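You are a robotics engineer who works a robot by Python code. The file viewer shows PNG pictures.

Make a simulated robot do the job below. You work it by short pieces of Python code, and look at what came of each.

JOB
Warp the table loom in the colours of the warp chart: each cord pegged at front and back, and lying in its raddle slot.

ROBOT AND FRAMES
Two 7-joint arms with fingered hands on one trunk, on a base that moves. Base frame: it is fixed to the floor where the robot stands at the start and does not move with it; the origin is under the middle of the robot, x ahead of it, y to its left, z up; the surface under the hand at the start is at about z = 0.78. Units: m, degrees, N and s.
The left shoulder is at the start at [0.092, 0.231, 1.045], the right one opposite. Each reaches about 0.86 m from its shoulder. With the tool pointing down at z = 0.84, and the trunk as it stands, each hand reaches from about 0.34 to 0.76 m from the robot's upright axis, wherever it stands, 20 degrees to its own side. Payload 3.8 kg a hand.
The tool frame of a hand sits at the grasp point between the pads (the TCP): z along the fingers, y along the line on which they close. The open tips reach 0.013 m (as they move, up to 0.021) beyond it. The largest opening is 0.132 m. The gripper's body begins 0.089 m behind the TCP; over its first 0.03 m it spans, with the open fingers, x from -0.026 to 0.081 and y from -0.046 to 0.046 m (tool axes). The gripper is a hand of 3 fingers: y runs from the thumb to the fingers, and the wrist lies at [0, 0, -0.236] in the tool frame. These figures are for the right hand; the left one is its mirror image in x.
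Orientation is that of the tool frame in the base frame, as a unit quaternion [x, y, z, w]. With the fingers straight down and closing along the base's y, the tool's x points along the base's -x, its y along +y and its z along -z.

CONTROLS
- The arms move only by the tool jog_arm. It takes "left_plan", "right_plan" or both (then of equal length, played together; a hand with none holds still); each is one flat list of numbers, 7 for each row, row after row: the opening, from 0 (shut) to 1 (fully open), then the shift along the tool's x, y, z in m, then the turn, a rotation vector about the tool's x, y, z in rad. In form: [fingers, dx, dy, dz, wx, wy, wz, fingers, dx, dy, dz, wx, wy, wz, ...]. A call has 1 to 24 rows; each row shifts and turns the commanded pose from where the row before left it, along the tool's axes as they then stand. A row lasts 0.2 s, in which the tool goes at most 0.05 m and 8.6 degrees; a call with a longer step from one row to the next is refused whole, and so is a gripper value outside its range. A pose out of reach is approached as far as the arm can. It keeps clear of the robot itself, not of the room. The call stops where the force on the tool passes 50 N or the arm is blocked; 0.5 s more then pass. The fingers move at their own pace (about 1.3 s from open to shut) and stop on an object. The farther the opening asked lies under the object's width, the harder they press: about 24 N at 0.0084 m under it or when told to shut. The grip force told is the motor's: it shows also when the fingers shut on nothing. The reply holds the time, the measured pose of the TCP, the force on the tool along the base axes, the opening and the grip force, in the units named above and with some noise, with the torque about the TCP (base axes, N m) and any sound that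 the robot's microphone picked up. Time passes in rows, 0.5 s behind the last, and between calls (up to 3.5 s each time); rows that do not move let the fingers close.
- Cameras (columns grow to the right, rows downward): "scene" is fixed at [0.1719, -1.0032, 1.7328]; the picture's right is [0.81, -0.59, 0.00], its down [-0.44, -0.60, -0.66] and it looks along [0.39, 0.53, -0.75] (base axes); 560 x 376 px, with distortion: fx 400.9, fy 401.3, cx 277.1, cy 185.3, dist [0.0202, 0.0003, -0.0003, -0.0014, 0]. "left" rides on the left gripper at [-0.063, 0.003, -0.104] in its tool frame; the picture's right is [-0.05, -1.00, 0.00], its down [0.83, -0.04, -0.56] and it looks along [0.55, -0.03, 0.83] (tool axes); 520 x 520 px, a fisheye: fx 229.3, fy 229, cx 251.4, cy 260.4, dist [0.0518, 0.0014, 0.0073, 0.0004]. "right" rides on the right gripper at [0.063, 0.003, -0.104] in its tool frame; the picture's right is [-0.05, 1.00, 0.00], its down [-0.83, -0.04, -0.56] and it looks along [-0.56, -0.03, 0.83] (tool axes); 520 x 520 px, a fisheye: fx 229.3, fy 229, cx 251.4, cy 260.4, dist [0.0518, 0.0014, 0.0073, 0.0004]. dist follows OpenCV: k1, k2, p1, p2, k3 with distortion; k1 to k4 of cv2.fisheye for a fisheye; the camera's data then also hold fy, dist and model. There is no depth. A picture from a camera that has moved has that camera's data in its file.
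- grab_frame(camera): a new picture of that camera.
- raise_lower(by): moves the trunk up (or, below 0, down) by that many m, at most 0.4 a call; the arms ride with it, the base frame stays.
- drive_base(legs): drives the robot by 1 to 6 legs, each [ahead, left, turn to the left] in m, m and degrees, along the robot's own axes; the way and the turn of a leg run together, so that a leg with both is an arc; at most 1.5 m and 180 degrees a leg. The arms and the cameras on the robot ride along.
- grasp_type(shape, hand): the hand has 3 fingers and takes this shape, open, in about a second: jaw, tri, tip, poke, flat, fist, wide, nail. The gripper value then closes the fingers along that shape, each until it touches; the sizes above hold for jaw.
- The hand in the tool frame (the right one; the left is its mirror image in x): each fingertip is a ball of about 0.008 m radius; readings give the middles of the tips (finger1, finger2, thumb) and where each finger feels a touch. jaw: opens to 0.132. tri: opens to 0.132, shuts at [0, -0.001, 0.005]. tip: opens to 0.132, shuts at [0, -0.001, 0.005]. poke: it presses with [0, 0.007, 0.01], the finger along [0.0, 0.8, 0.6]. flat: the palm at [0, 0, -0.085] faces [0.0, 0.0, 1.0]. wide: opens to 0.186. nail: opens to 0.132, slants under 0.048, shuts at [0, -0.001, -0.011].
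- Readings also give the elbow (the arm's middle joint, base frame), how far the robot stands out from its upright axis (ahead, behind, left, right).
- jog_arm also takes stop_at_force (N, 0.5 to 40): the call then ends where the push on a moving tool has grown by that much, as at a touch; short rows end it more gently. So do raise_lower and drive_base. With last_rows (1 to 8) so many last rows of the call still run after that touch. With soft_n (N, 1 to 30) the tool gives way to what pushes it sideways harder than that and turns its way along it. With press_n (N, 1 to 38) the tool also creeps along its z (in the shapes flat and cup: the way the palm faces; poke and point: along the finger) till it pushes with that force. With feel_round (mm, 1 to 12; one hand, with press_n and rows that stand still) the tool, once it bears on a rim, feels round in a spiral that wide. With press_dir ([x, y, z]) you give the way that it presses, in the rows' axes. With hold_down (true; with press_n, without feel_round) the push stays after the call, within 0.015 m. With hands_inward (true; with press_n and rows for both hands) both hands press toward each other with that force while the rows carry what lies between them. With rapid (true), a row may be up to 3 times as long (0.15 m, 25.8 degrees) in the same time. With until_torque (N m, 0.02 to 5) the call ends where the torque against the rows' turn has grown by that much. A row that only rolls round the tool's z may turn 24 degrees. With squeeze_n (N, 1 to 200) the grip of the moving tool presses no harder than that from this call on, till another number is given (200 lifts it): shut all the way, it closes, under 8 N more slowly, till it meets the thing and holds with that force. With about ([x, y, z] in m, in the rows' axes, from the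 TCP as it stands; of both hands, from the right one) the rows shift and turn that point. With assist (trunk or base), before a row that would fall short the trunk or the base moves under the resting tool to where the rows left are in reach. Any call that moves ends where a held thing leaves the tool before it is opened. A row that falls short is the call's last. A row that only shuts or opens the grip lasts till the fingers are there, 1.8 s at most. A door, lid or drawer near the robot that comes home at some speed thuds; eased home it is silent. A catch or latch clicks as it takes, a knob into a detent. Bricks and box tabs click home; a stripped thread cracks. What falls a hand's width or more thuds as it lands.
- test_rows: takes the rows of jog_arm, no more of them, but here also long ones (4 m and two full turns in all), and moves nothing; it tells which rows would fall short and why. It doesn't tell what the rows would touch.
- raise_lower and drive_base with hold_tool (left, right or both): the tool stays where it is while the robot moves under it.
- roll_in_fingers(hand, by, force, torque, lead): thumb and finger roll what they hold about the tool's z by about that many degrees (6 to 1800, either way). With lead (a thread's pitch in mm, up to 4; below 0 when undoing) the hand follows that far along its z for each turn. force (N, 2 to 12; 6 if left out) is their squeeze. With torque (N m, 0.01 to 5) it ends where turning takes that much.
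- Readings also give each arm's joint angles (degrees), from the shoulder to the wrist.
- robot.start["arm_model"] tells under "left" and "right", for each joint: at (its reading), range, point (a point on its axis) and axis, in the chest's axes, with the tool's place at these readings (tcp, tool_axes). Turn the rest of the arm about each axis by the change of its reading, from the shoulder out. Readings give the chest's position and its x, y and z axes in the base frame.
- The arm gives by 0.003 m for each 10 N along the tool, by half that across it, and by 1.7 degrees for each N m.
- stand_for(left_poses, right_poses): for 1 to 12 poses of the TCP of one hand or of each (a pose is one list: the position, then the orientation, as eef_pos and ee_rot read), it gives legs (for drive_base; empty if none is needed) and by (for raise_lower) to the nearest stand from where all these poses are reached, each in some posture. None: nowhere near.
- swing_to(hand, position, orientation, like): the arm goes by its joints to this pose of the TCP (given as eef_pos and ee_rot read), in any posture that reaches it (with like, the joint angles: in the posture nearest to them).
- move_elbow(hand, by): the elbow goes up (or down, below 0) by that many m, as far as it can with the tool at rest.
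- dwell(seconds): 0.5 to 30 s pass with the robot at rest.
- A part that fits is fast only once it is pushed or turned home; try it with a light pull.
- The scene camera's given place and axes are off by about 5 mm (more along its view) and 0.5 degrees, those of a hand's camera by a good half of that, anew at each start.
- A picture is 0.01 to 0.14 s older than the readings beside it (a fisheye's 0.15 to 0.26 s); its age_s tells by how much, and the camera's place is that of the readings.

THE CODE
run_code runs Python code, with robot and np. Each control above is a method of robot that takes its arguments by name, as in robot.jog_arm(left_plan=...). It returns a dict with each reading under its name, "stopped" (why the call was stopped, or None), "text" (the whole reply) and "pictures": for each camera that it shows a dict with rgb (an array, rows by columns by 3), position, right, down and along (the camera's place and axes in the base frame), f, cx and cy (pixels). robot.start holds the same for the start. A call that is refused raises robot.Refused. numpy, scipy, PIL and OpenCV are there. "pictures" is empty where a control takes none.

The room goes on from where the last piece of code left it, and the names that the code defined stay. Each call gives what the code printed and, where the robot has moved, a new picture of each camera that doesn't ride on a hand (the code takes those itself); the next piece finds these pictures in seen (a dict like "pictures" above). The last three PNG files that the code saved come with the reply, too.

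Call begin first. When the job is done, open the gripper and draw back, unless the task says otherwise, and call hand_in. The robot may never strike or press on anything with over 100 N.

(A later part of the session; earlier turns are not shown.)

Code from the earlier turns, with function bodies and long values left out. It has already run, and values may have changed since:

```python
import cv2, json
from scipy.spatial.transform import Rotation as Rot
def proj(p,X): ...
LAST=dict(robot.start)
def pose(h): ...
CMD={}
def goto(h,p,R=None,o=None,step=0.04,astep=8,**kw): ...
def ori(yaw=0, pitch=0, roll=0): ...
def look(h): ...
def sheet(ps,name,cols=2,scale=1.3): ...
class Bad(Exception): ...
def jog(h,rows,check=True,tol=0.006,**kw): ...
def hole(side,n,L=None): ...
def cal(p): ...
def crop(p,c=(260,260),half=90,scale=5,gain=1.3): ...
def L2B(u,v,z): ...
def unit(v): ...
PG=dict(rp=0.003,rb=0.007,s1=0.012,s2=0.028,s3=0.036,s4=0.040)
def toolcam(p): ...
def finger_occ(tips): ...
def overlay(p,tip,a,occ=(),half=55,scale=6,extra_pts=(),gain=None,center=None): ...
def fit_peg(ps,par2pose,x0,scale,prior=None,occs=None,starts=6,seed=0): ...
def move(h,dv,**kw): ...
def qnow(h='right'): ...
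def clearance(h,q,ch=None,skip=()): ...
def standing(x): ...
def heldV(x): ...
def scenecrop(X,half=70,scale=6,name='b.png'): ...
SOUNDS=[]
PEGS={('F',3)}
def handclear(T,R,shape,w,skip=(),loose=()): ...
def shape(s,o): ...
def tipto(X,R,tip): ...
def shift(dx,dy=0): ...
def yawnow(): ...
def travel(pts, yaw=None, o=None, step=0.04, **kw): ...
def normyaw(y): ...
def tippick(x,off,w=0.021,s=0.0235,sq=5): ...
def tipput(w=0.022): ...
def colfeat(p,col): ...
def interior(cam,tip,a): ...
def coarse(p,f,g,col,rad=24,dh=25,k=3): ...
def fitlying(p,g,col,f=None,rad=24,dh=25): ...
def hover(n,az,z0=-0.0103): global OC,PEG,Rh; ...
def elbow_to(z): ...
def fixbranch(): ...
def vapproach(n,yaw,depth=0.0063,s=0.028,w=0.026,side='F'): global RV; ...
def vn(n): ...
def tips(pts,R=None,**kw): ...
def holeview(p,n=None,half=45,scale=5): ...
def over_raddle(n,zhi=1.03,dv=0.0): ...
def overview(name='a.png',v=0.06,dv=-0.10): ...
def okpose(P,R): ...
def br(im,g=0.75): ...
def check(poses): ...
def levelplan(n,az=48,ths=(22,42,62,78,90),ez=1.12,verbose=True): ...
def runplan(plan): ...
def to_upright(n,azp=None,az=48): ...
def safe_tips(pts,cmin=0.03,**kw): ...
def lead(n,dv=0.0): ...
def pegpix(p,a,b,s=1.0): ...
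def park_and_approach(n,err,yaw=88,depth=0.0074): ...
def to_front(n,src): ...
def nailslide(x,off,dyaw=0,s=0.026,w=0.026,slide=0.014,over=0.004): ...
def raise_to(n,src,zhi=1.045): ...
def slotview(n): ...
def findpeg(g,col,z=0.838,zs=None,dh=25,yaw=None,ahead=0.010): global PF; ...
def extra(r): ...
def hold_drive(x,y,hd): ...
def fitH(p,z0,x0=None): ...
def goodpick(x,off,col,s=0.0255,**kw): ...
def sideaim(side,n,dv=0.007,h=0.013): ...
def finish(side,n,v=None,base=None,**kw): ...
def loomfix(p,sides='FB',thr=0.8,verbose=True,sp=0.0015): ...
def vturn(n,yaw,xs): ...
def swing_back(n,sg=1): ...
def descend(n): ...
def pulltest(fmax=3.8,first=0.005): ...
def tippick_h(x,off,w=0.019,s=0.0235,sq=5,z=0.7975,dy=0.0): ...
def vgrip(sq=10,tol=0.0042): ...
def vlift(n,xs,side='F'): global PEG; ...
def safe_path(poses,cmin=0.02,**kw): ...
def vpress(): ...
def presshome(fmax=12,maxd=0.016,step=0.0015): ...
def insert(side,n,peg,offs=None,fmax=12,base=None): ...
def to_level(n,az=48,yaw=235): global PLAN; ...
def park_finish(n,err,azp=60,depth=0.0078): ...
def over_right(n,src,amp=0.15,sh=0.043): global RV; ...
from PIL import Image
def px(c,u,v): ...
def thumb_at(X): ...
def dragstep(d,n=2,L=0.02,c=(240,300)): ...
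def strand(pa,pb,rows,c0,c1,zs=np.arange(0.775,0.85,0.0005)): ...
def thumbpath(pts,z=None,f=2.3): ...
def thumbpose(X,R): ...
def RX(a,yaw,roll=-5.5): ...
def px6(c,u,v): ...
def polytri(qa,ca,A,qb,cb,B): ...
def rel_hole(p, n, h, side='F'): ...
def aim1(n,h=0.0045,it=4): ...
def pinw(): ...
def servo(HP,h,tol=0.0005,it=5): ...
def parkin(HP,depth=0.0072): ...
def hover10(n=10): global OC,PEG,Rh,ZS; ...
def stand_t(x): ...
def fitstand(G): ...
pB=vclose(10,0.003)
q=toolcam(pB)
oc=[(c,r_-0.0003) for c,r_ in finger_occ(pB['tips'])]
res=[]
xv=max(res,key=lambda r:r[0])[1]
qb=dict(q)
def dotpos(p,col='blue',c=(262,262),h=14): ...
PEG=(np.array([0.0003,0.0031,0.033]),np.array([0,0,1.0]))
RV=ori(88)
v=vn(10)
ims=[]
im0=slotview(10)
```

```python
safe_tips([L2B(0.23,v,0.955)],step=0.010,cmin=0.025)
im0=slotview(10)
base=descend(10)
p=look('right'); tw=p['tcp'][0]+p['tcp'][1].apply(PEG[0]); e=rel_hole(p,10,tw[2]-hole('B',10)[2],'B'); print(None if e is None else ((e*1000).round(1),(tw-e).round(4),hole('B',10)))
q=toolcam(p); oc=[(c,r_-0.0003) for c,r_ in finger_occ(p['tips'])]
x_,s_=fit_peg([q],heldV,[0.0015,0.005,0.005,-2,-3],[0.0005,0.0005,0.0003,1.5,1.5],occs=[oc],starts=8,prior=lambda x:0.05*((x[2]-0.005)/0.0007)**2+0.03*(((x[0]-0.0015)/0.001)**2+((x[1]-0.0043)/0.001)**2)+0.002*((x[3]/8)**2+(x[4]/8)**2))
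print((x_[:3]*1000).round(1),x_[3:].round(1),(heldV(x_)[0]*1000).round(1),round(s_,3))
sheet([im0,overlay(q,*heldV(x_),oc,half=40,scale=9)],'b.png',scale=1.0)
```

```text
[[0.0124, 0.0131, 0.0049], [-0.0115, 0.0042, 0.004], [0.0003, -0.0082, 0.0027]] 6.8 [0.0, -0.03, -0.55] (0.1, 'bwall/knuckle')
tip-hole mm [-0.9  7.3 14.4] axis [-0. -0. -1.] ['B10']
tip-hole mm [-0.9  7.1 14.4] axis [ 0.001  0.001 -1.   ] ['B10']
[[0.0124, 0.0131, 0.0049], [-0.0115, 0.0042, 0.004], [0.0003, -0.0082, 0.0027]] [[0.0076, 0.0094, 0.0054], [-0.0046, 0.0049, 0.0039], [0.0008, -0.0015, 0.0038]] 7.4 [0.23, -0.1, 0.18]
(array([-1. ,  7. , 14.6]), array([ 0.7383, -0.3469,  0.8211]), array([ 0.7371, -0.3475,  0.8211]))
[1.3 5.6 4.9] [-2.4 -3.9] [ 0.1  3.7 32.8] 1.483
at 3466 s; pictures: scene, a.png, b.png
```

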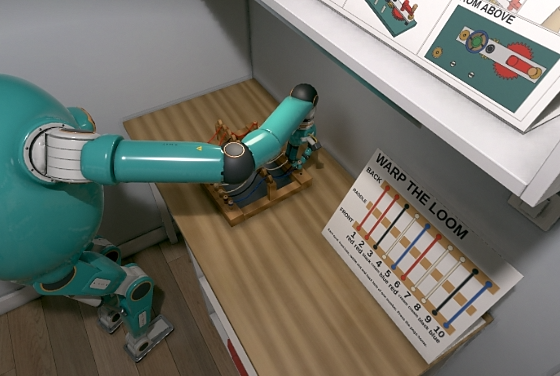

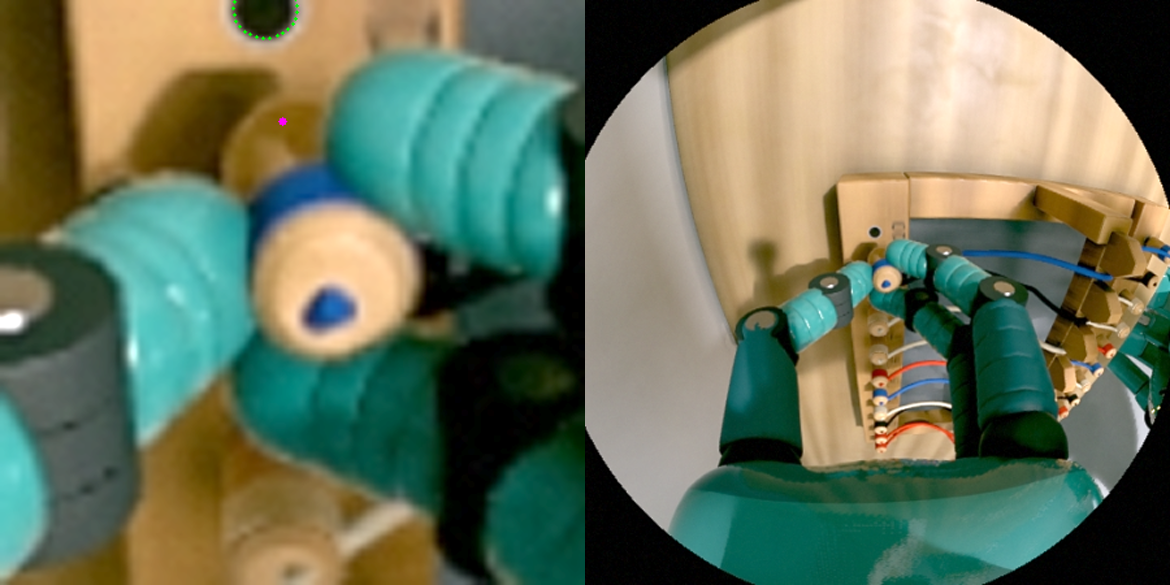

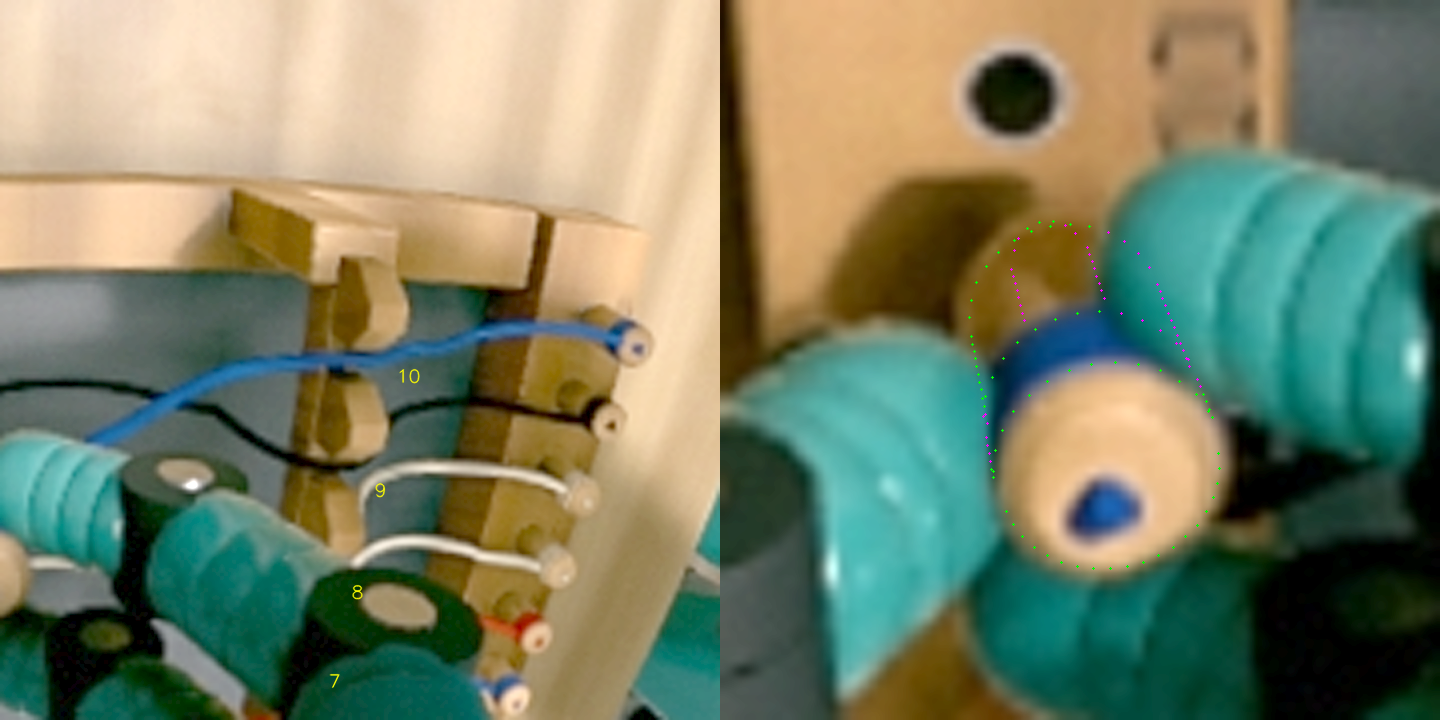

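```python
HPB=tw-e
ax=unit([np.tan(np.radians(-2.4)),np.tan(np.radians(-3.6)),1]); PEG=(np.array([0.0002,0.0035,0.033]),ax)
aw=RV.apply(ax); cr=np.cross(aw,[0,0,-1]); RA=Rot.from_rotvec(unit(cr)*np.arcsin(np.linalg.norm(cr)))*RV; print(RA.apply(ax))
tw0=CMD['right'][0]+CMD['right'][1].apply(PEG[0])
goto('right',tw0-RA.apply(PEG[0]),RA,step=0.004,astep=3)
Hs=[]
for k in range(2):
    p=look('right'); tw=p['tcp'][0]+p['tcp'][1].apply(PEG[0]); e=rel_hole(p,10,tw[2]-hole('B',10)[2],'B'); print(None if e is None else ((e*1000).round(1),(tw-e).round(4)))
    if e is not None: Hs.append(tw-e)
HPB=np.mean(Hs,0) if Hs else HPB
e=servo(HPB,0.006,tol=0.001,it=3); e=servo(HPB,0.002,it=6)
res,e=parkin(HPB,depth=0.0068)
p=look('right'); print(LAST['right_fingertips'],LAST['right_grip_force'])
Image.fromarray(br(crop(p,(258,245),50,7,1.0))).save('a.png')
```

```text
[-0. -0. -1.]
(array([-2.3,  6.6, 14.3]), array([ 0.7377, -0.3465,  0.8211]))
(array([-2.3,  6.5, 14.3]), array([ 0.7377, -0.3465,  0.8211]))
  e [-2.3  6.5 14.3]
  e [-0.8  0.1  7.9]
  e [1.6 1.2 4.9]
  e [0.8 1.1 6.1]
  e [-1.4 -0.6  1.9]
  e [0.4 1.6 2.4]
  e [-0.7 -2.1 -0.2]
  e [0.8 0.8 1.6]
  e [0.8 0.7 1.6]
in
[-1.6 -1.3  2.1] F[-0.6  0.1 -0.2]
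[-0.5  0.1  3.2] F[-0.5  0.2 -0.2]
[-0.4 -0.5  1. ] F[0.2 0.4 0. ]
[-1.   0.7  0.4] F[-0.1 -0.  -0.2]
[ 0.8  0.5 -1.4] F[-0.2 -0.1 -0.3]
[ 0.4  0.9 -1.9] F[-0.2  0.1  0.2]
[-0.2  0.1 -3.5] F[ 0.1 -0.   1.1]
[-0.7  0.5 -4.7] F[0.2 0.1 1.7]
[ 0.   0.4 -5.4] F[-0.3 -0.1  2.1]
[ 0.9  0.4 -5.2] F[-0.2 -0.2  1.9]
[-1.   0.4 -7.1] F[-0.4 -0.4  2.9]
[[0.0117, 0.0129, 0.0055], [-0.0115, 0.0042, 0.004], [-0.0001, -0.007, 0.0033]] 9.8
at 3495 s; pictures: scene, a.png
```

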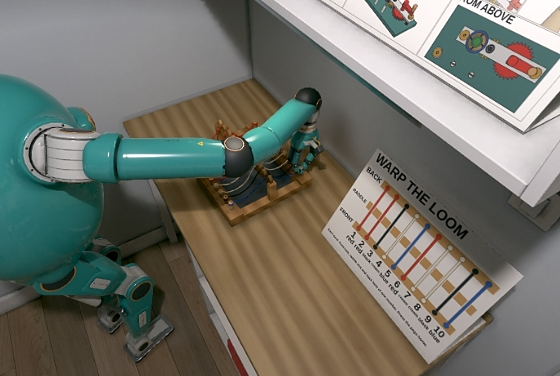

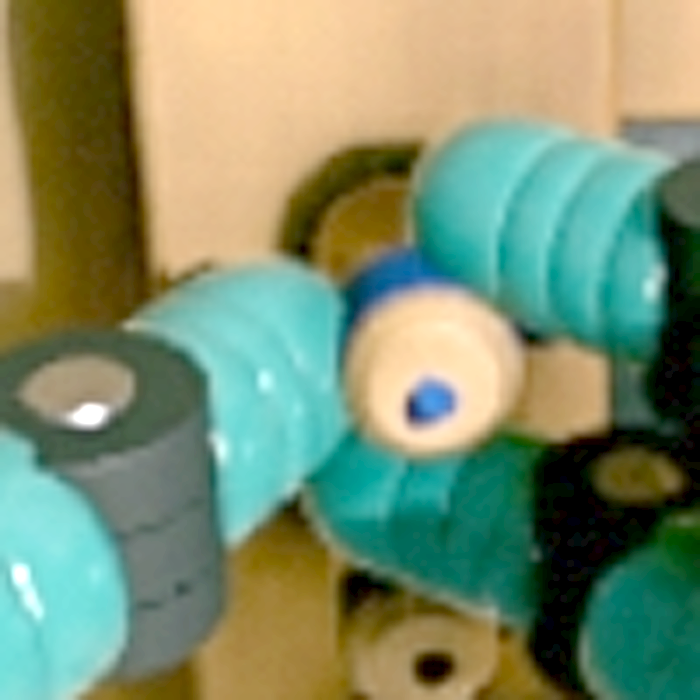

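```python
res=presshome(fmax=12,maxd=0.0135)
p=look('right'); print(LAST['right_fingertips'],LAST['right_grip_force'],(p['tcp'][0]+p['tcp'][1].apply(PEG[0])-HPB).round(4))
if res=='snap':
    move('right',[0,0,0.0015],tol=0.01); jog('right',[[0.17,0,0,0,0,0,0]]*3); p1=look('right'); print(LAST['right_fingertips'],LAST.get('right_touch'),LAST['right_mean force'])
    sheet([br(crop(q,(258,245),50,6,1.0)) for q in (p,p1)],'a.png',scale=1.0)
else: Image.fromarray(br(crop(p,(258,245),50,7,1.0))).save('a.png')
```

```text
limit 1.5:[-0.0, -0.6, 4.2] 3.0:[0.3, -0.2, 5.0] 4.5:[0.7, -0.5, 6.4] 6.0:[0.1, -1.0, 4.7] 7.5:[0.2, 0.0, 5.8] 9.0:[-0.5, -0.6, 6.8] 10.5:[0.1, -0.2, 8.3] 12.0:[0.2, -0.2, 10.4] 13.5:[1.2, -1.3, 11.9] [ 0.6 -1.6  0. ]
[[0.0118, 0.0117, 0.0049], [-0.0119, 0.0027, 0.0029], [-0.0001, -0.007, 0.0033]] 9.9 [ 0.0013 -0.0001 -0.016 ]
at 3505 s; pictures: scene, a.png
```

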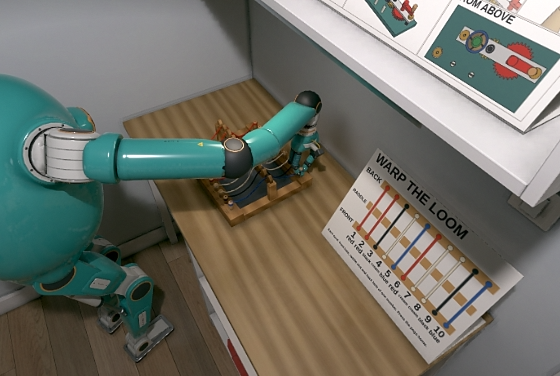

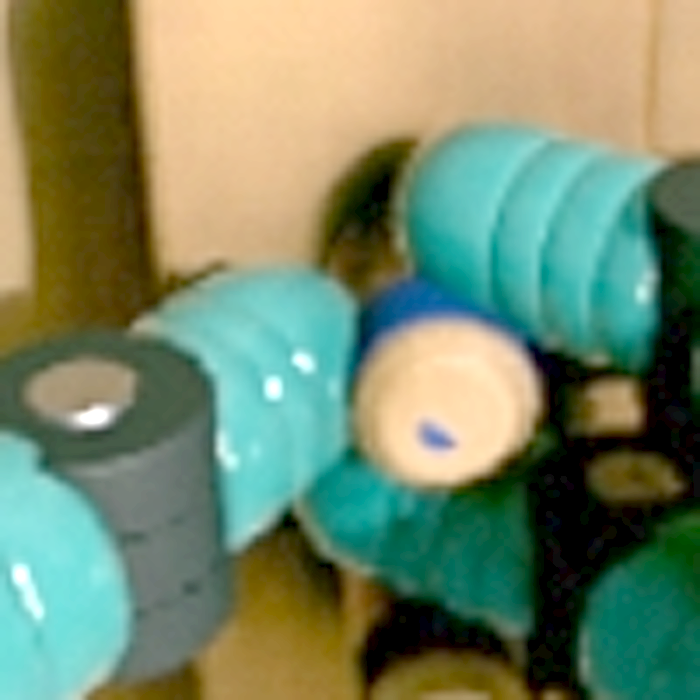

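```python
print(LAST['text'][:600] if 'text' in LAST else '', len(SOUNDS))
move('right',[0,0,0.0035],tol=0.01); jog('right',[[0.2,0,0,0,0,0,0]]*3); p1=look('right'); print(LAST['right_fingertips'],LAST.get('right_touch'),LAST['right_mean force'])
if LAST.get('right_touch') and np.linalg.norm(LAST['right_mean force'])>1.2: raise Bad('touch')
move('right',[0,0,0.04],step=0.006,stop_at_force=2.5); p2=look('right')
goto('right',hole('B',10)+[0,0.0,0.075],ori(88),step=0.02)
goto('right',hole('B',10)+[0.0,0.0,0.06],ori(40,25),step=0.02); p3=cal(look('right')); print(clearance('right',qnow()))
sheet([br(crop(q,(258,245),50,6,1.0)) for q in (p1,p2)]+[br(crop(p3,proj(p3,hole('B',10)+[0,0.015,0.012]),50,6,1.0))],'a.png',cols=3,scale=1.0)
```

```text
taken 20
[[0.0126, 0.0209, 0.0044], [-0.0117, 0.0208, 0.0051], [-0.0007, -0.0225, 0.0038]] None [0.03, -0.37, -0.01]
(0.031, 'bwall/fore')
at 3514 s; pictures: scene, a.png
```

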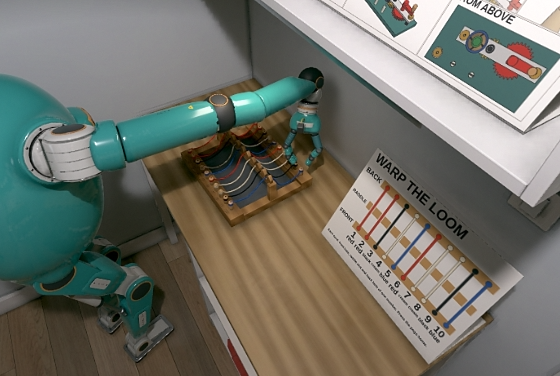

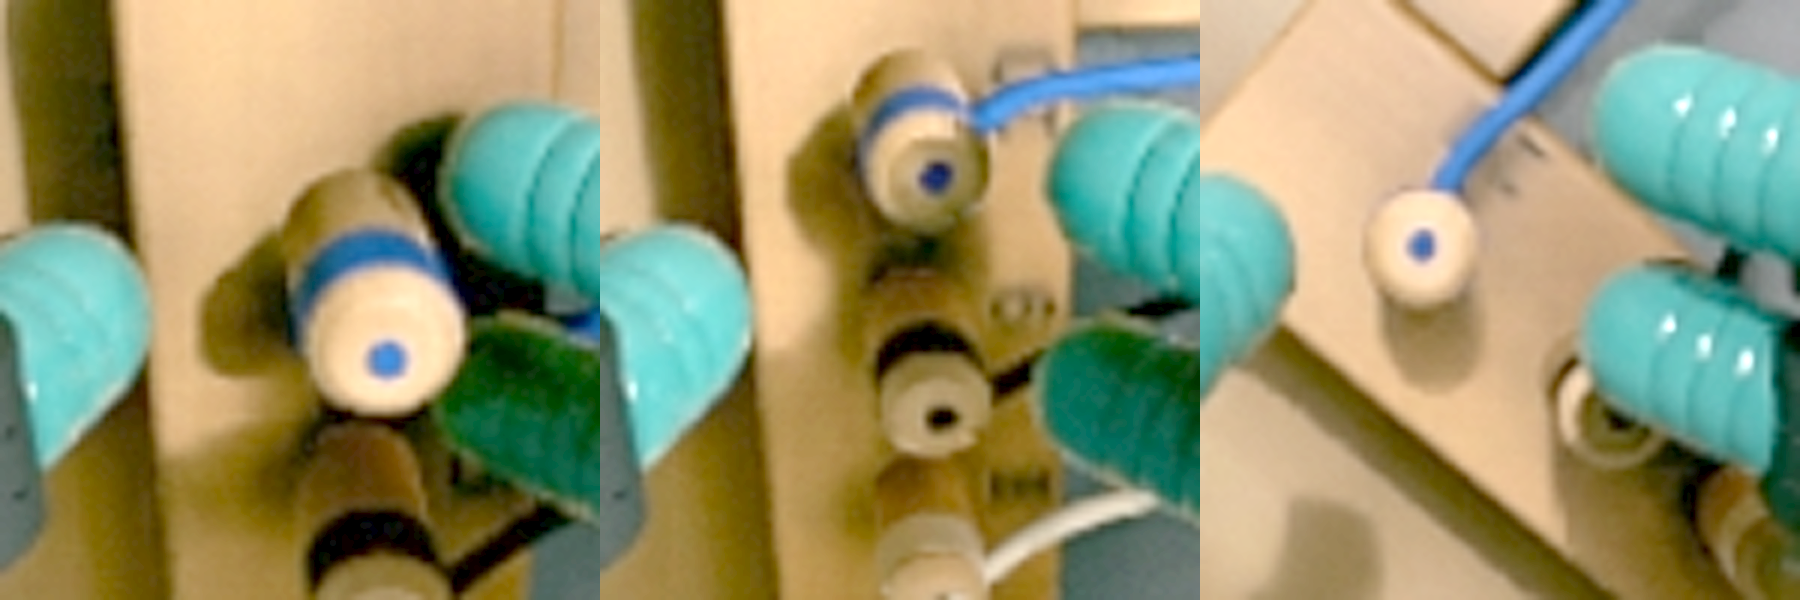

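```python
goto('right',hole('B',10)+[-0.005,0.0,0.08],ori(88),step=0.02)
shape('tip',0.45)
plan=[([0.725,-0.41,0.89],ori(88)),([0.725,-0.41,0.84],ori(88))]
check(plan); print(handclear(plan[1][0],ori(88),'tip',0.06))
safe_path(plan,step=0.02)
p=cal(look('right'))
im=br(crop(p,proj(p,hole('B',9)+[0,0,0.012]),50,9,1.0)); c=proj(p,hole('B',9)+[0,0,0.012])
def depthfit(p,side,n,d0=0.0114):
    H=hole(side,n); pc=p; t_,R_=p['tcp']; oc=[(t_+R_.apply(c_),r_) for c_,r_ in finger_occ(p['tips'])]
    x,sc_=fit_peg([pc],standing,[H[0],H[1],d0,0,0],[0.0005,0.0002,0.001,1,1],occs=[oc],prior=lambda x:0.05*(((x[0]-H[0])/0.002)**2+((x[1]-H[1])/0.0003)**2)+0.01*(x[3]**2+x[4]**2)/4)
    print(side,n,'depth %.1f'%(x[2]*1000),((x[:2]-H[:2])*1000).round(1),x[3:].round(1),'score %.2f'%sc_); return x
for n in (10,9,8): depthfit(p,'B',n)
Image.fromarray(im).save('a.png')
```

```text
every row is in reach
[ 0.725 -0.41   0.89 ] [ 69.  76. -49.  65. -93.  89.  21.] 0.0001 (0.043, 'chart/cam')
[ 0.725 -0.41   0.84 ] [ 66.  73. -50.  63. -94.  84.  20.] 0.0 (0.021, 'frame/tip')
(22.9, 'rail')
[ 69.  76. -49.  66. -93.  89.  21.] (0.044, 'chart/cam')
[ 65.  74. -50.  64. -94.  84.  21.] (0.045, 'chart/cam')
B 10 depth 10.3 [-1.  0.] [1.3 1.5] score 1.29
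B 9 depth 10.2 [-0.9  0. ] [0.  0.2] score 1.31
B 8 depth 10.1 [-0.6 -0. ] [ 1.3 -0.8] score 1.12
at 3519 s; pictures: scene, a.png
```

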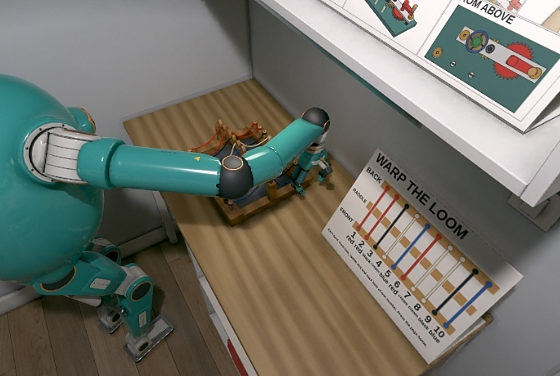

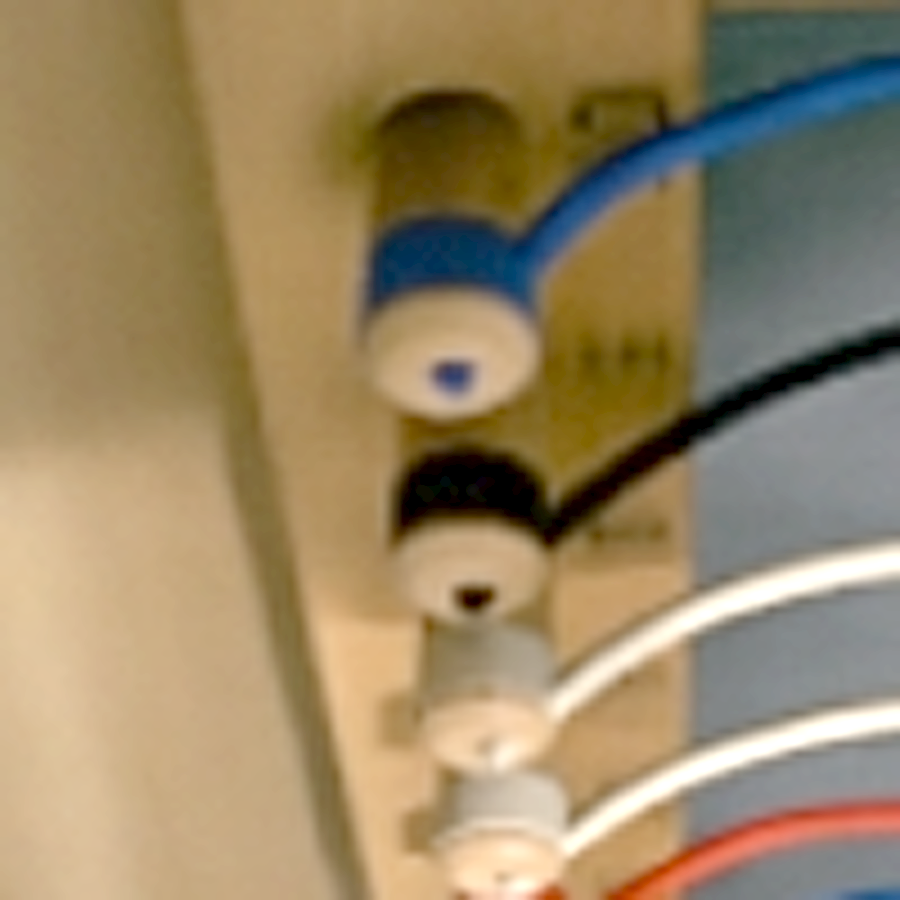

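```python
print(SOUNDS)
goto('right',[0.725,-0.41,0.90],step=0.02)
PEGS.add(('B',10))
xs,im0=vapproach(10,88,depth=0.0105,side='B'); p=look('right')
sheet([im0,cv2.resize(br(crop(p,(260,250),60,3,1.0)),(360,360))],'a.png',scale=1.5)
```

```text
['heard: snap', 'heard: snap', 'heard: snap', 'heard: pop', 'heard: snap', 'heard: snap', 'heard: snap', 'heard: snap', 'heard: snap', 'heard: snap', 'heard: snap', 'heard: snap', 'heard: pop', 'heard: snap', 'heard: snap', 'heard: snap', 'heard: snap', 'heard: snap', 'heard: snap', 'heard: snap']
no holes seen
clear (9.1, 'bbeam') standing: depth 10.4 tilt [-0.6  0.2] score 1.49 0
no holes seen
off centre mm [-1.2 -1.5 -1.5]
at 3527 s; pictures: scene, a.png
```

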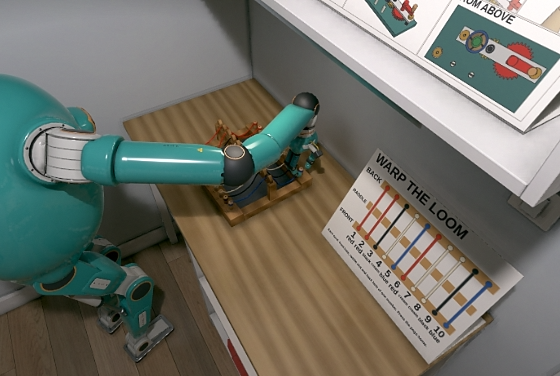

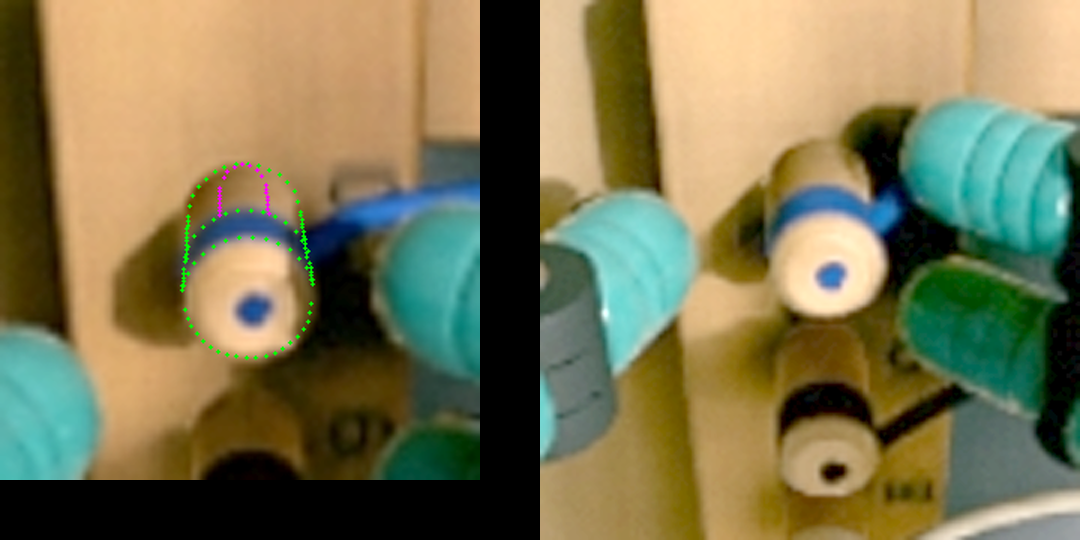

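```python
print([k for k in LAST if 'hear' in k or 'sound' in k])
HEARD=[]
def upd(r):
    for h in('left','right'):
        if h+'_eef_pos' in r: LAST.pop(h+'_touch',None); LAST.pop(h+'_mean force',None)
    for k,v in r.items():
        if k not in('pictures',): LAST[k]=v
    for l in r.get('text','').split('\n'):
        if 'heard' in l: HEARD.append(l); print('  [mic]',l)
    return r
def presshome(fmax=12,maxd=0.016,step=0.0015):
    P0=CMD['right'][0].copy(); n0=len(HEARD); log=[]; res='limit'; lat=np.zeros(3)
    for dep in np.arange(step,maxd+1e-4,step):
        goto('right',P0+lat-[0,0,dep],step=0.003,stop_at_force=12,tol=0.012); upd(robot.dwell(seconds=0.6)); F=np.array(LAST['right_mean force']); log.append('%.1f:%s'%(dep*1000,np.round(F,1).tolist()))
        if any('snap' in s for s in HEARD[n0:]): res='snap'; break
        if F[2]>fmax: res='force'; break
        if np.hypot(*F[:2])>0.6: lat[:2]=np.clip(lat[:2]+0.0004*F[:2],-0.0025,0.0025)
    print(res,' '.join(log),(lat*1000).round(1)); return res
move('right',[0,0,0.025],step=0.012)
xs,im0=vapproach(10,110,depth=0.0104,side='B'); pa=look('right')
p2=vgrip(11,0.005); Z0=CMD['right'][0].copy()
res=presshome(fmax=10,maxd=0.012); p=look('right')
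sheet([cv2.resize(br(crop(q,(260,250),60,3,1.0)),(450,450)) for q in (pa,p2,p)],'a.png',cols=3,scale=1.2)
```

```text
['heard']
no holes seen
clear (9.2, 'bbeam') standing: depth 10.3 tilt [ 1.4 -0.2] score 1.36 0
no holes seen
off centre mm [-0.6  1.   0.1]
[[0.0126, 0.0085, 0.0046], [-0.0118, 0.0072, 0.0045], [0.0001, -0.0095, 0.0045]] [[0.0076, 0.0061, 0.0051], [-0.0058, 0.0055, 0.0044], [0.001, -0.0042, 0.0032]] 11.2 0.0032 [2.19, 1.14, -0.02]
force 1.5:[1.6, 1.7, 0.7] 3.0:[0.9, 1.1, 3.4] 4.5:[0.8, 0.8, 6.3] 6.0:[0.5, 0.2, 7.1] 7.5:[0.0, 0.7, 9.6] 9.0:[1.2, -0.4, 10.4] [1.3 1.7 0. ]
at 3543 s; pictures: scene, a.png
```

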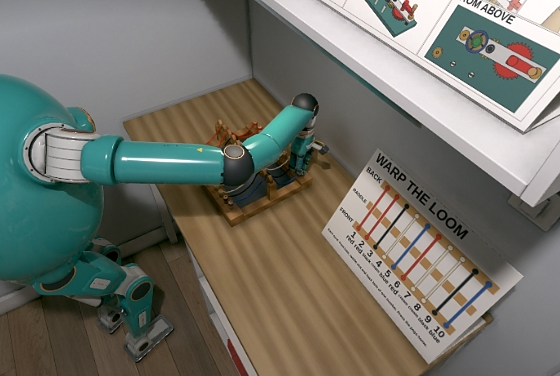

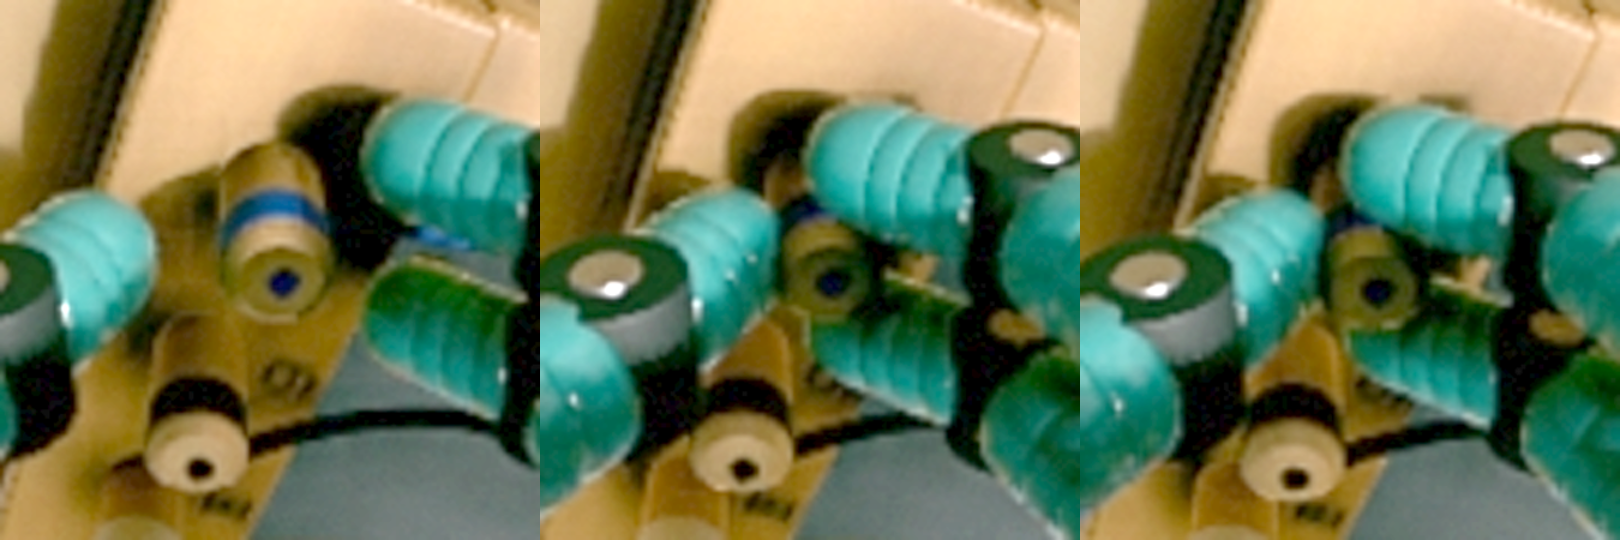

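```python
P0=CMD['right'][0].copy(); log=[]; n0=len(HEARD); lat=np.zeros(3)
for up in np.arange(0.003,0.0181,0.001):
    goto('right',P0+lat+[0,0,up],step=0.003,tol=0.012); upd(robot.dwell(seconds=0.5)); F=np.array(LAST['right_mean force']); log.append('%.0f: z%.4f %s'%(up*1000,pose('right')[0][2],F.round(1)))
    if F[2]<-3.6 or len(HEARD)>n0: break
    if np.hypot(*F[:2])>0.6: lat[:2]=np.clip(lat[:2]+0.0004*F[:2],-0.0025,0.0025)
print('\n'.join(log),HEARD[n0:])
p=look('right'); Image.fromarray(br(crop(p,(260,250),60,6,1.0))).save('a.png')
```

```text
3: z0.8405 [ 1.4 -0.2  6.9]
4: z0.8406 [-0.4 -0.1  4.8]
5: z0.8408 [ 1.4 -0.   3.1]
6: z0.8409 [ 0.  -0.6  1.7]
7: z0.8415 [-1.1 -1.7  0.7]
8: z0.8417 [ 1.7  0.7 -0.3]
9: z0.8419 [0.6 0.4 0.1]
10: z0.8449 [-1.7 -0.5 -1.6]
11: z0.8449 [-0.4 -1.5 -1.2]
12: z0.8468 [-1.  -0.3 -5.2] []
at 3554 s; pictures: scene, a.png
```

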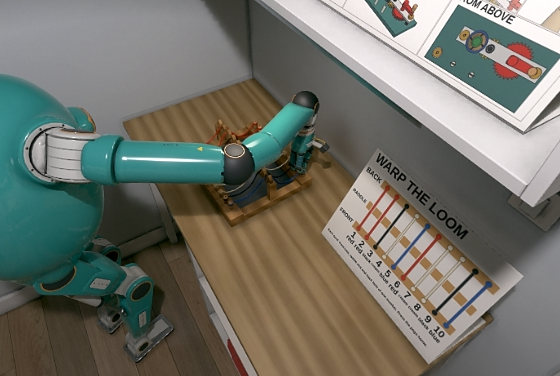

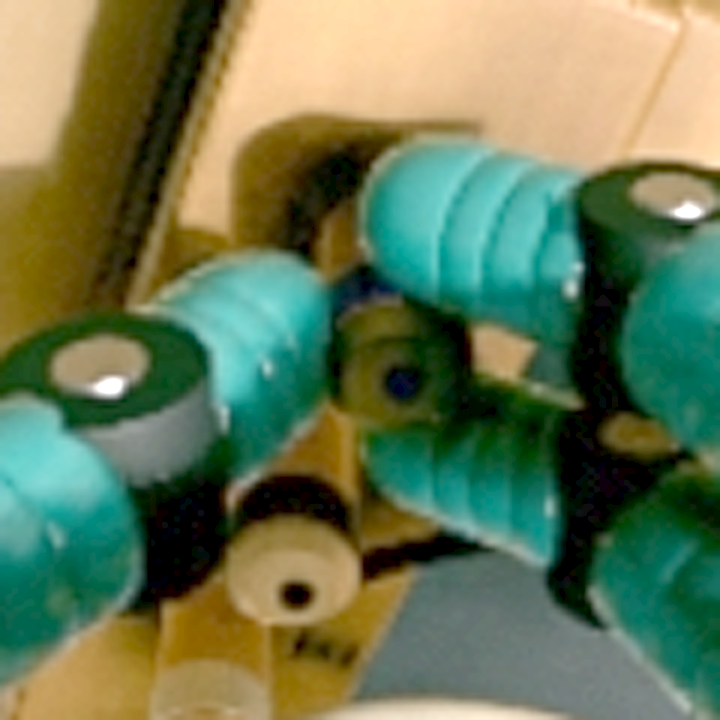

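```python
move('right',[0,0,-0.003],tol=0.012)
res=presshome(fmax=7,maxd=0.012)
move('right',[0,0,0.003],tol=0.012); jog('right',[[0.2,0,0,0,0,0,0]]*3); upd(robot.dwell(seconds=0.5)); print(LAST.get('right_touch'),LAST['right_mean force'])
if np.linalg.norm(LAST['right_mean force'])>1.5: raise Bad('touch')
move('right',[0,0,0.04],step=0.006,stop_at_force=2.5)
safe_path([(L2B(0.24,vn(10),0.96),ori(100)),(L2B(0.125,vn(10),0.97),ori(88)),(L2B(0.0,vn(10),0.94),ori(88))],step=0.03)
ims=[]
for pos,yaw in (([0.48,-0.32,0.895],88),):
    travel(pos,yaw); q=cal(look('right')); ims.append(br(crop(q,proj(q,hole('F',10)+[0.01,0,0.015]),55,7,1.0),0.6))
sheet(ims,'a.png',cols=1,scale=1.0); print(HEARD)
```

```text
force 1.5:[-1.0, -0.4, 4.9] 3.0:[-0.3, -0.4, 6.0] 4.5:[0.0, 0.6, 5.1] 6.0:[0.2, 0.6, 4.8] 7.5:[-0.7, 0.0, 5.0] 9.0:[-0.3, 0.6, 7.7] [-0.7  0.1  0. ]
None [0.0, -0.62, -0.2]
[ 79.  74. -49.  70. -93.  98.  18.] (0.109, 'chart/cam')
[ 66.  93. -43. 103. -82.  92.  46.] (0.139, 'shelf/fore')
[ 54. 114. -44. 132. -77.  72.  56.] (0.117, 'shelf/upper')
[]
at 3573 s; pictures: scene, a.png
```

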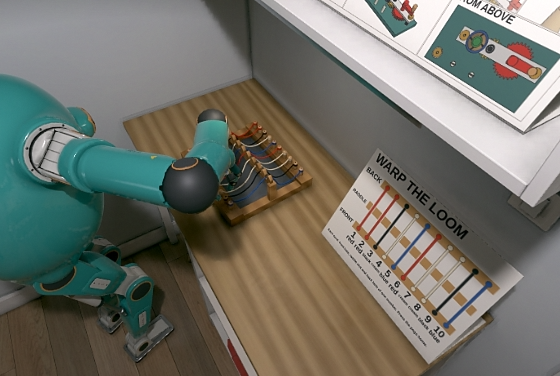

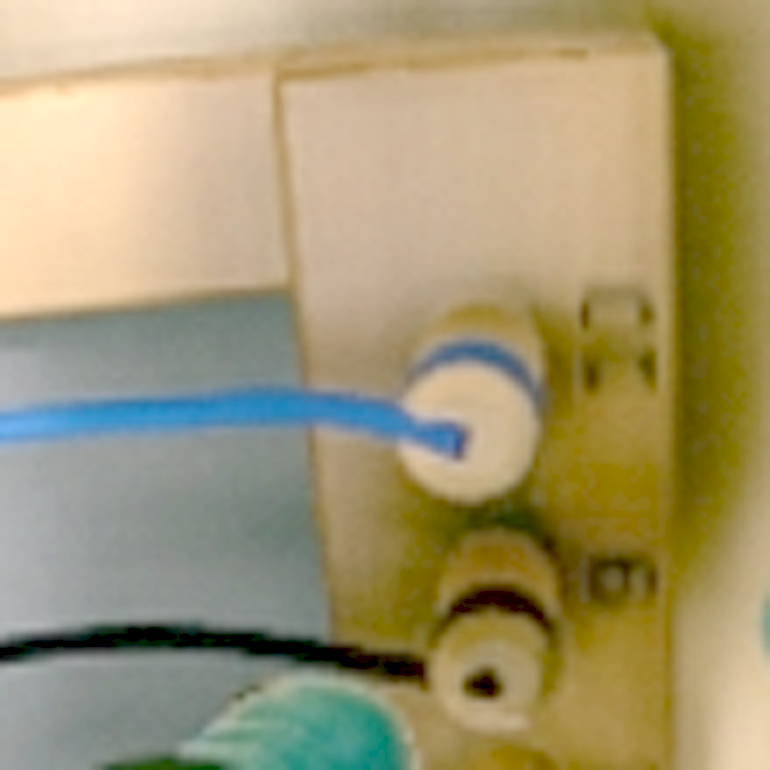

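```python
def presslog(fmax=12,maxd=0.016,step=0.001,side='F',n=10):
    P0=CMD['right'][0].copy(); n0=len(HEARD); log=[]; res='limit'; lat=np.zeros(3)
    for dep in np.arange(step,maxd+1e-4,step):
        goto('right',P0+lat-[0,0,dep],step=0.003,stop_at_force=12,tol=0.012); upd(robot.dwell(seconds=0.6)); F=np.array(LAST['right_mean force']); log.append('%.1f: z%.4f %s'%(dep*1000,pose('right')[0][2],np.round(F,1).tolist()))
        if any('snap' in s for s in HEARD[n0:]): res='snap'; break
        if F[2]>fmax: res='force'; break
        if np.hypot(*F[:2])>0.6: lat[:2]=np.clip(lat[:2]+0.0004*F[:2],-0.0025,0.0025)
    print(res,'\n'.join(log),(lat*1000).round(1)); return res
travel([0.487,-0.335,0.905],268)
xs,im0=vapproach(10,268,depth=0.0055); pa=look('right')
sheet([im0,cv2.resize(br(crop(pa,(260,250),60,3,1.0)),(360,360))],'a.png',scale=1.5); print(qnow().round())
```

```text
no holes seen
clear (10.5, 'pegF9') standing: depth 5.7 tilt [-2.5 -1.4] score 1.38 0
no holes seen
off centre mm [-0.5 -1.1  0.5]
[  47.  104.  -51.  131.  -94.   65. -118.]
at 3583 s; pictures: scene, a.png
```

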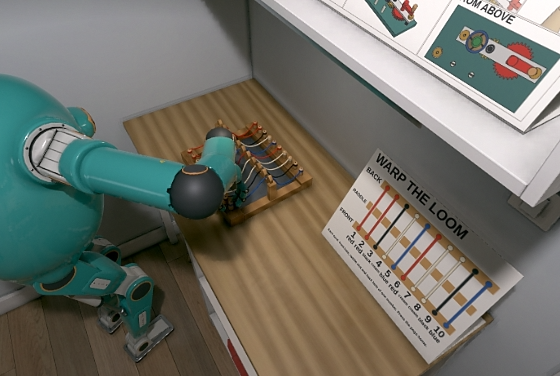

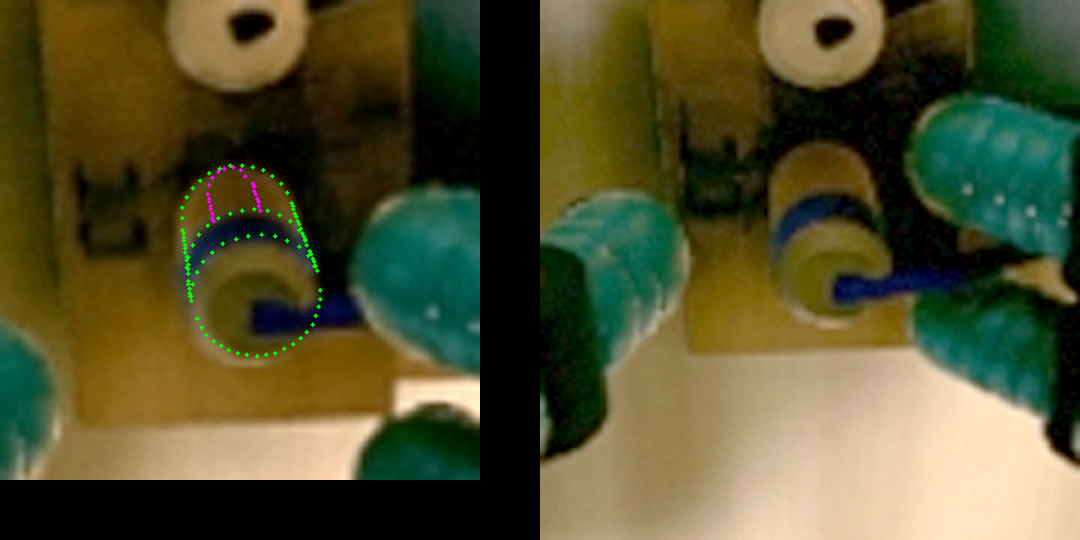

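```python
p2=vgrip(11,0.005)
res=presslog(fmax=12,maxd=0.018); p=look('right'); print(LAST['right_fingertips'],LAST['right_grip_force'],HEARD)
sheet([cv2.resize(br(crop(q,(260,250),60,3,1.0)),(450,450)) for q in (p2,p)],'a.png',scale=1.2)
```

```text
[[0.0125, 0.0071, 0.0045], [-0.0124, 0.0112, 0.0046], [0.0004, -0.0104, 0.0026]] [[0.0057, 0.0067, 0.0047], [-0.0076, 0.0071, 0.0046], [-0.0011, -0.0033, 0.0037]] 8.1 0.0043 [0.63, -0.09, 0.22]
  [mic] heard: snap
snap 1.0: z0.8489 [0.9, 0.2, 1.1]
2.0: z0.8453 [0.1, 0.4, 1.7]
3.0: z0.8452 [0.6, -0.1, 2.5]
4.0: z0.8454 [0.3, -0.1, 4.0]
5.0: z0.8446 [-0.4, -0.5, 4.7]
6.0: z0.8427 [-0.2, -0.5, 6.2]
7.0: z0.8427 [-0.5, -0.9, 6.1]
8.0: z0.8427 [-0.3, -0.4, 5.5]
9.0: z0.8404 [0.1, -0.0, 5.3] [ 0.2 -0.5  0. ]
[[0.0117, 0.0053, 0.0039], [-0.0118, 0.0103, 0.005], [-0.0001, -0.0092, 0.0028]] 11.0 ['heard: snap']
at 3597 s; pictures: scene, a.png
```

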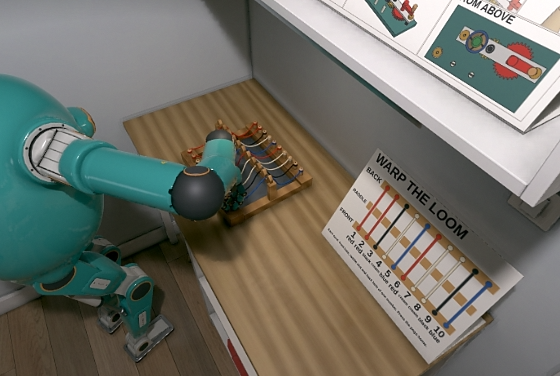

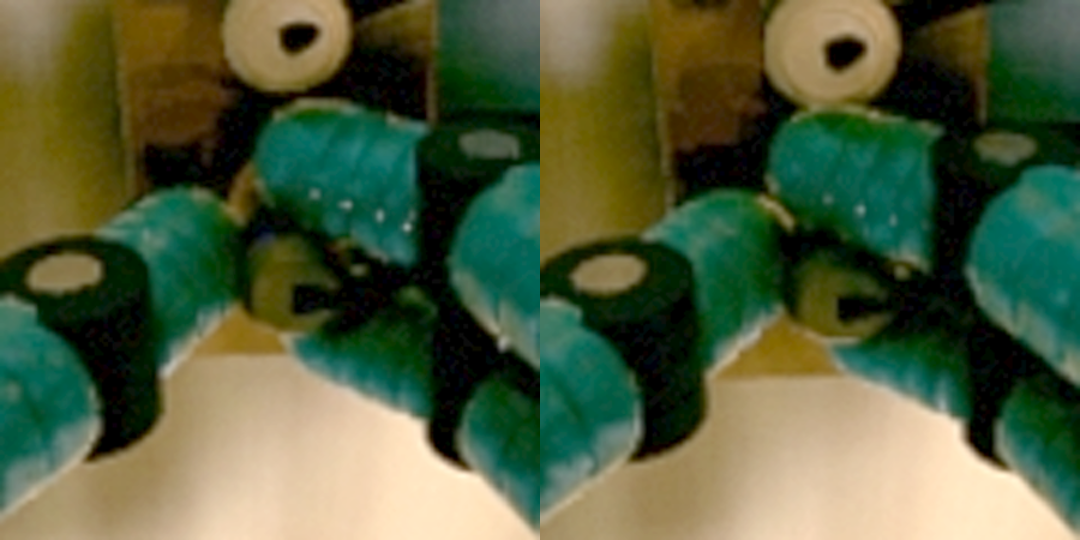

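```python
move('right',[0,0,0.002],tol=0.012); jog('right',[[0.2,0,0,0,0,0,0]]*3); upd(robot.dwell(seconds=0.5)); print(LAST.get('right_touch'),LAST['right_mean force'])
if np.linalg.norm(LAST['right_mean force'])>1.5: raise Bad('touch')
move('right',[0,0,0.045],step=0.006,stop_at_force=2.5); pr=look('right')
travel([[0.487,-0.335,0.95]],110)
safe_path([(L2B(0.125,vn(10),0.97),ori(110)),(L2B(0.245,vn(10),0.95),ori(110))],step=0.03)
xs,im0=vapproach(10,110,depth=0.010,side='B'); pa=look('right')
sheet([cv2.resize(br(crop(pr,(260,240),70,3,1.0)),(360,360)),im0,cv2.resize(br(crop(pa,(260,250),60,3,1.0)),(360,360))],'a.png',cols=3,scale=1.5)
```

```text
None [0.26, 0.2, 0.14]
[ 64.  92. -40. 102. -83.  93.  24.] (0.131, 'chart/cam')
[ 77.  72. -46.  68. -96.  98.   7.] (0.105, 'bwall/fore')
no holes seen
clear (9.6, 'bbeam') standing: depth 10.1 tilt [-1.3 -0.7] score 1.41 0
no holes seen
off centre mm [-1.2  1.   1.2]
at 3616 s; pictures: scene, a.png
```

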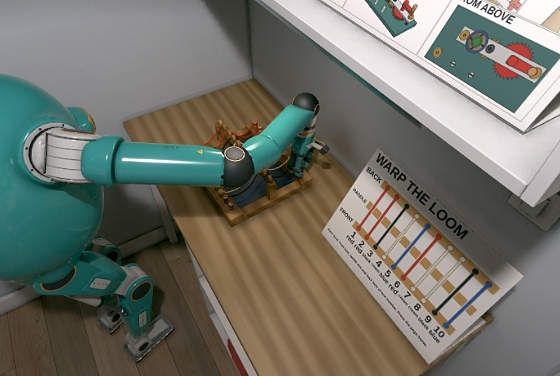

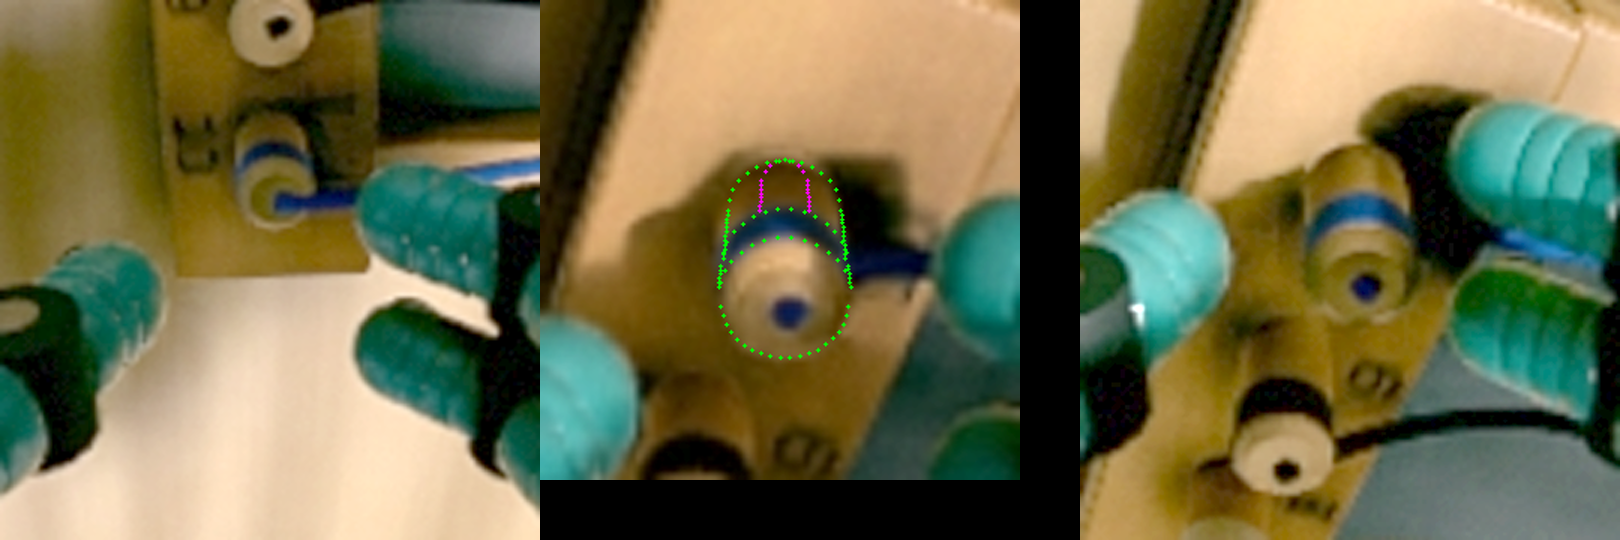

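```python
p2=vgrip(11,0.005); P0=CMD['right'][0].copy(); log=[]; n0=len(HEARD); lat=np.zeros(3); z0=pose('right')[0][2]
for up in np.arange(0.0,0.0141,0.001):
    goto('right',P0+lat+[0,0,up+1e-5],step=0.003,tol=0.012); upd(robot.dwell(seconds=0.5)); F=np.array(LAST['right_mean force']); z=pose('right')[0][2]; log.append('%.0f: dz%.1f %s'%(up*1000,(z-z0)*1000,F.round(1)))
    if F[2]<-9 or (z-z0>0.0065 and F[2]>-3): break
    if np.hypot(*F[:2])>0.6: lat[:2]=np.clip(lat[:2]+0.0004*F[:2],-0.0025,0.0025)
print('\n'.join(log),HEARD[n0:],LAST['right_fingertips'],LAST['right_grip_force'])
p=look('right'); sheet([cv2.resize(br(crop(q,(260,250),60,3,1.0)),(450,450)) for q in (p2,p)],'a.png',scale=1.2)
```

```text
[[0.0121, 0.008, 0.0053], [-0.0124, 0.0103, 0.005], [0.0003, -0.0103, 0.0044]] [[0.0058, 0.0059, 0.005], [-0.0072, 0.0063, 0.0049], [-0.0002, -0.0042, 0.0039]] 7.3 0.005 [0.38, 0.58, -0.14]
0: dz0.0 [ 1.   0.5 -0. ]
1: dz1.4 [ 0.8 -0.2 -2.8]
2: dz1.7 [ 0.1 -0.1 -3.9]
3: dz3.5 [-0.1  0.2 -4.7]
4: dz3.8 [-0.6  0.1 -5.1]
5: dz3.8 [ 0.2 -0.4 -3.5]
6: dz6.6 [ 0.  -0.5 -2.8] [] [[0.012, 0.0068, 0.0045], [-0.0124, 0.0103, 0.005], [0.0006, -0.0102, 0.0043]] 6.9
at 3627 s; pictures: scene, a.png
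```

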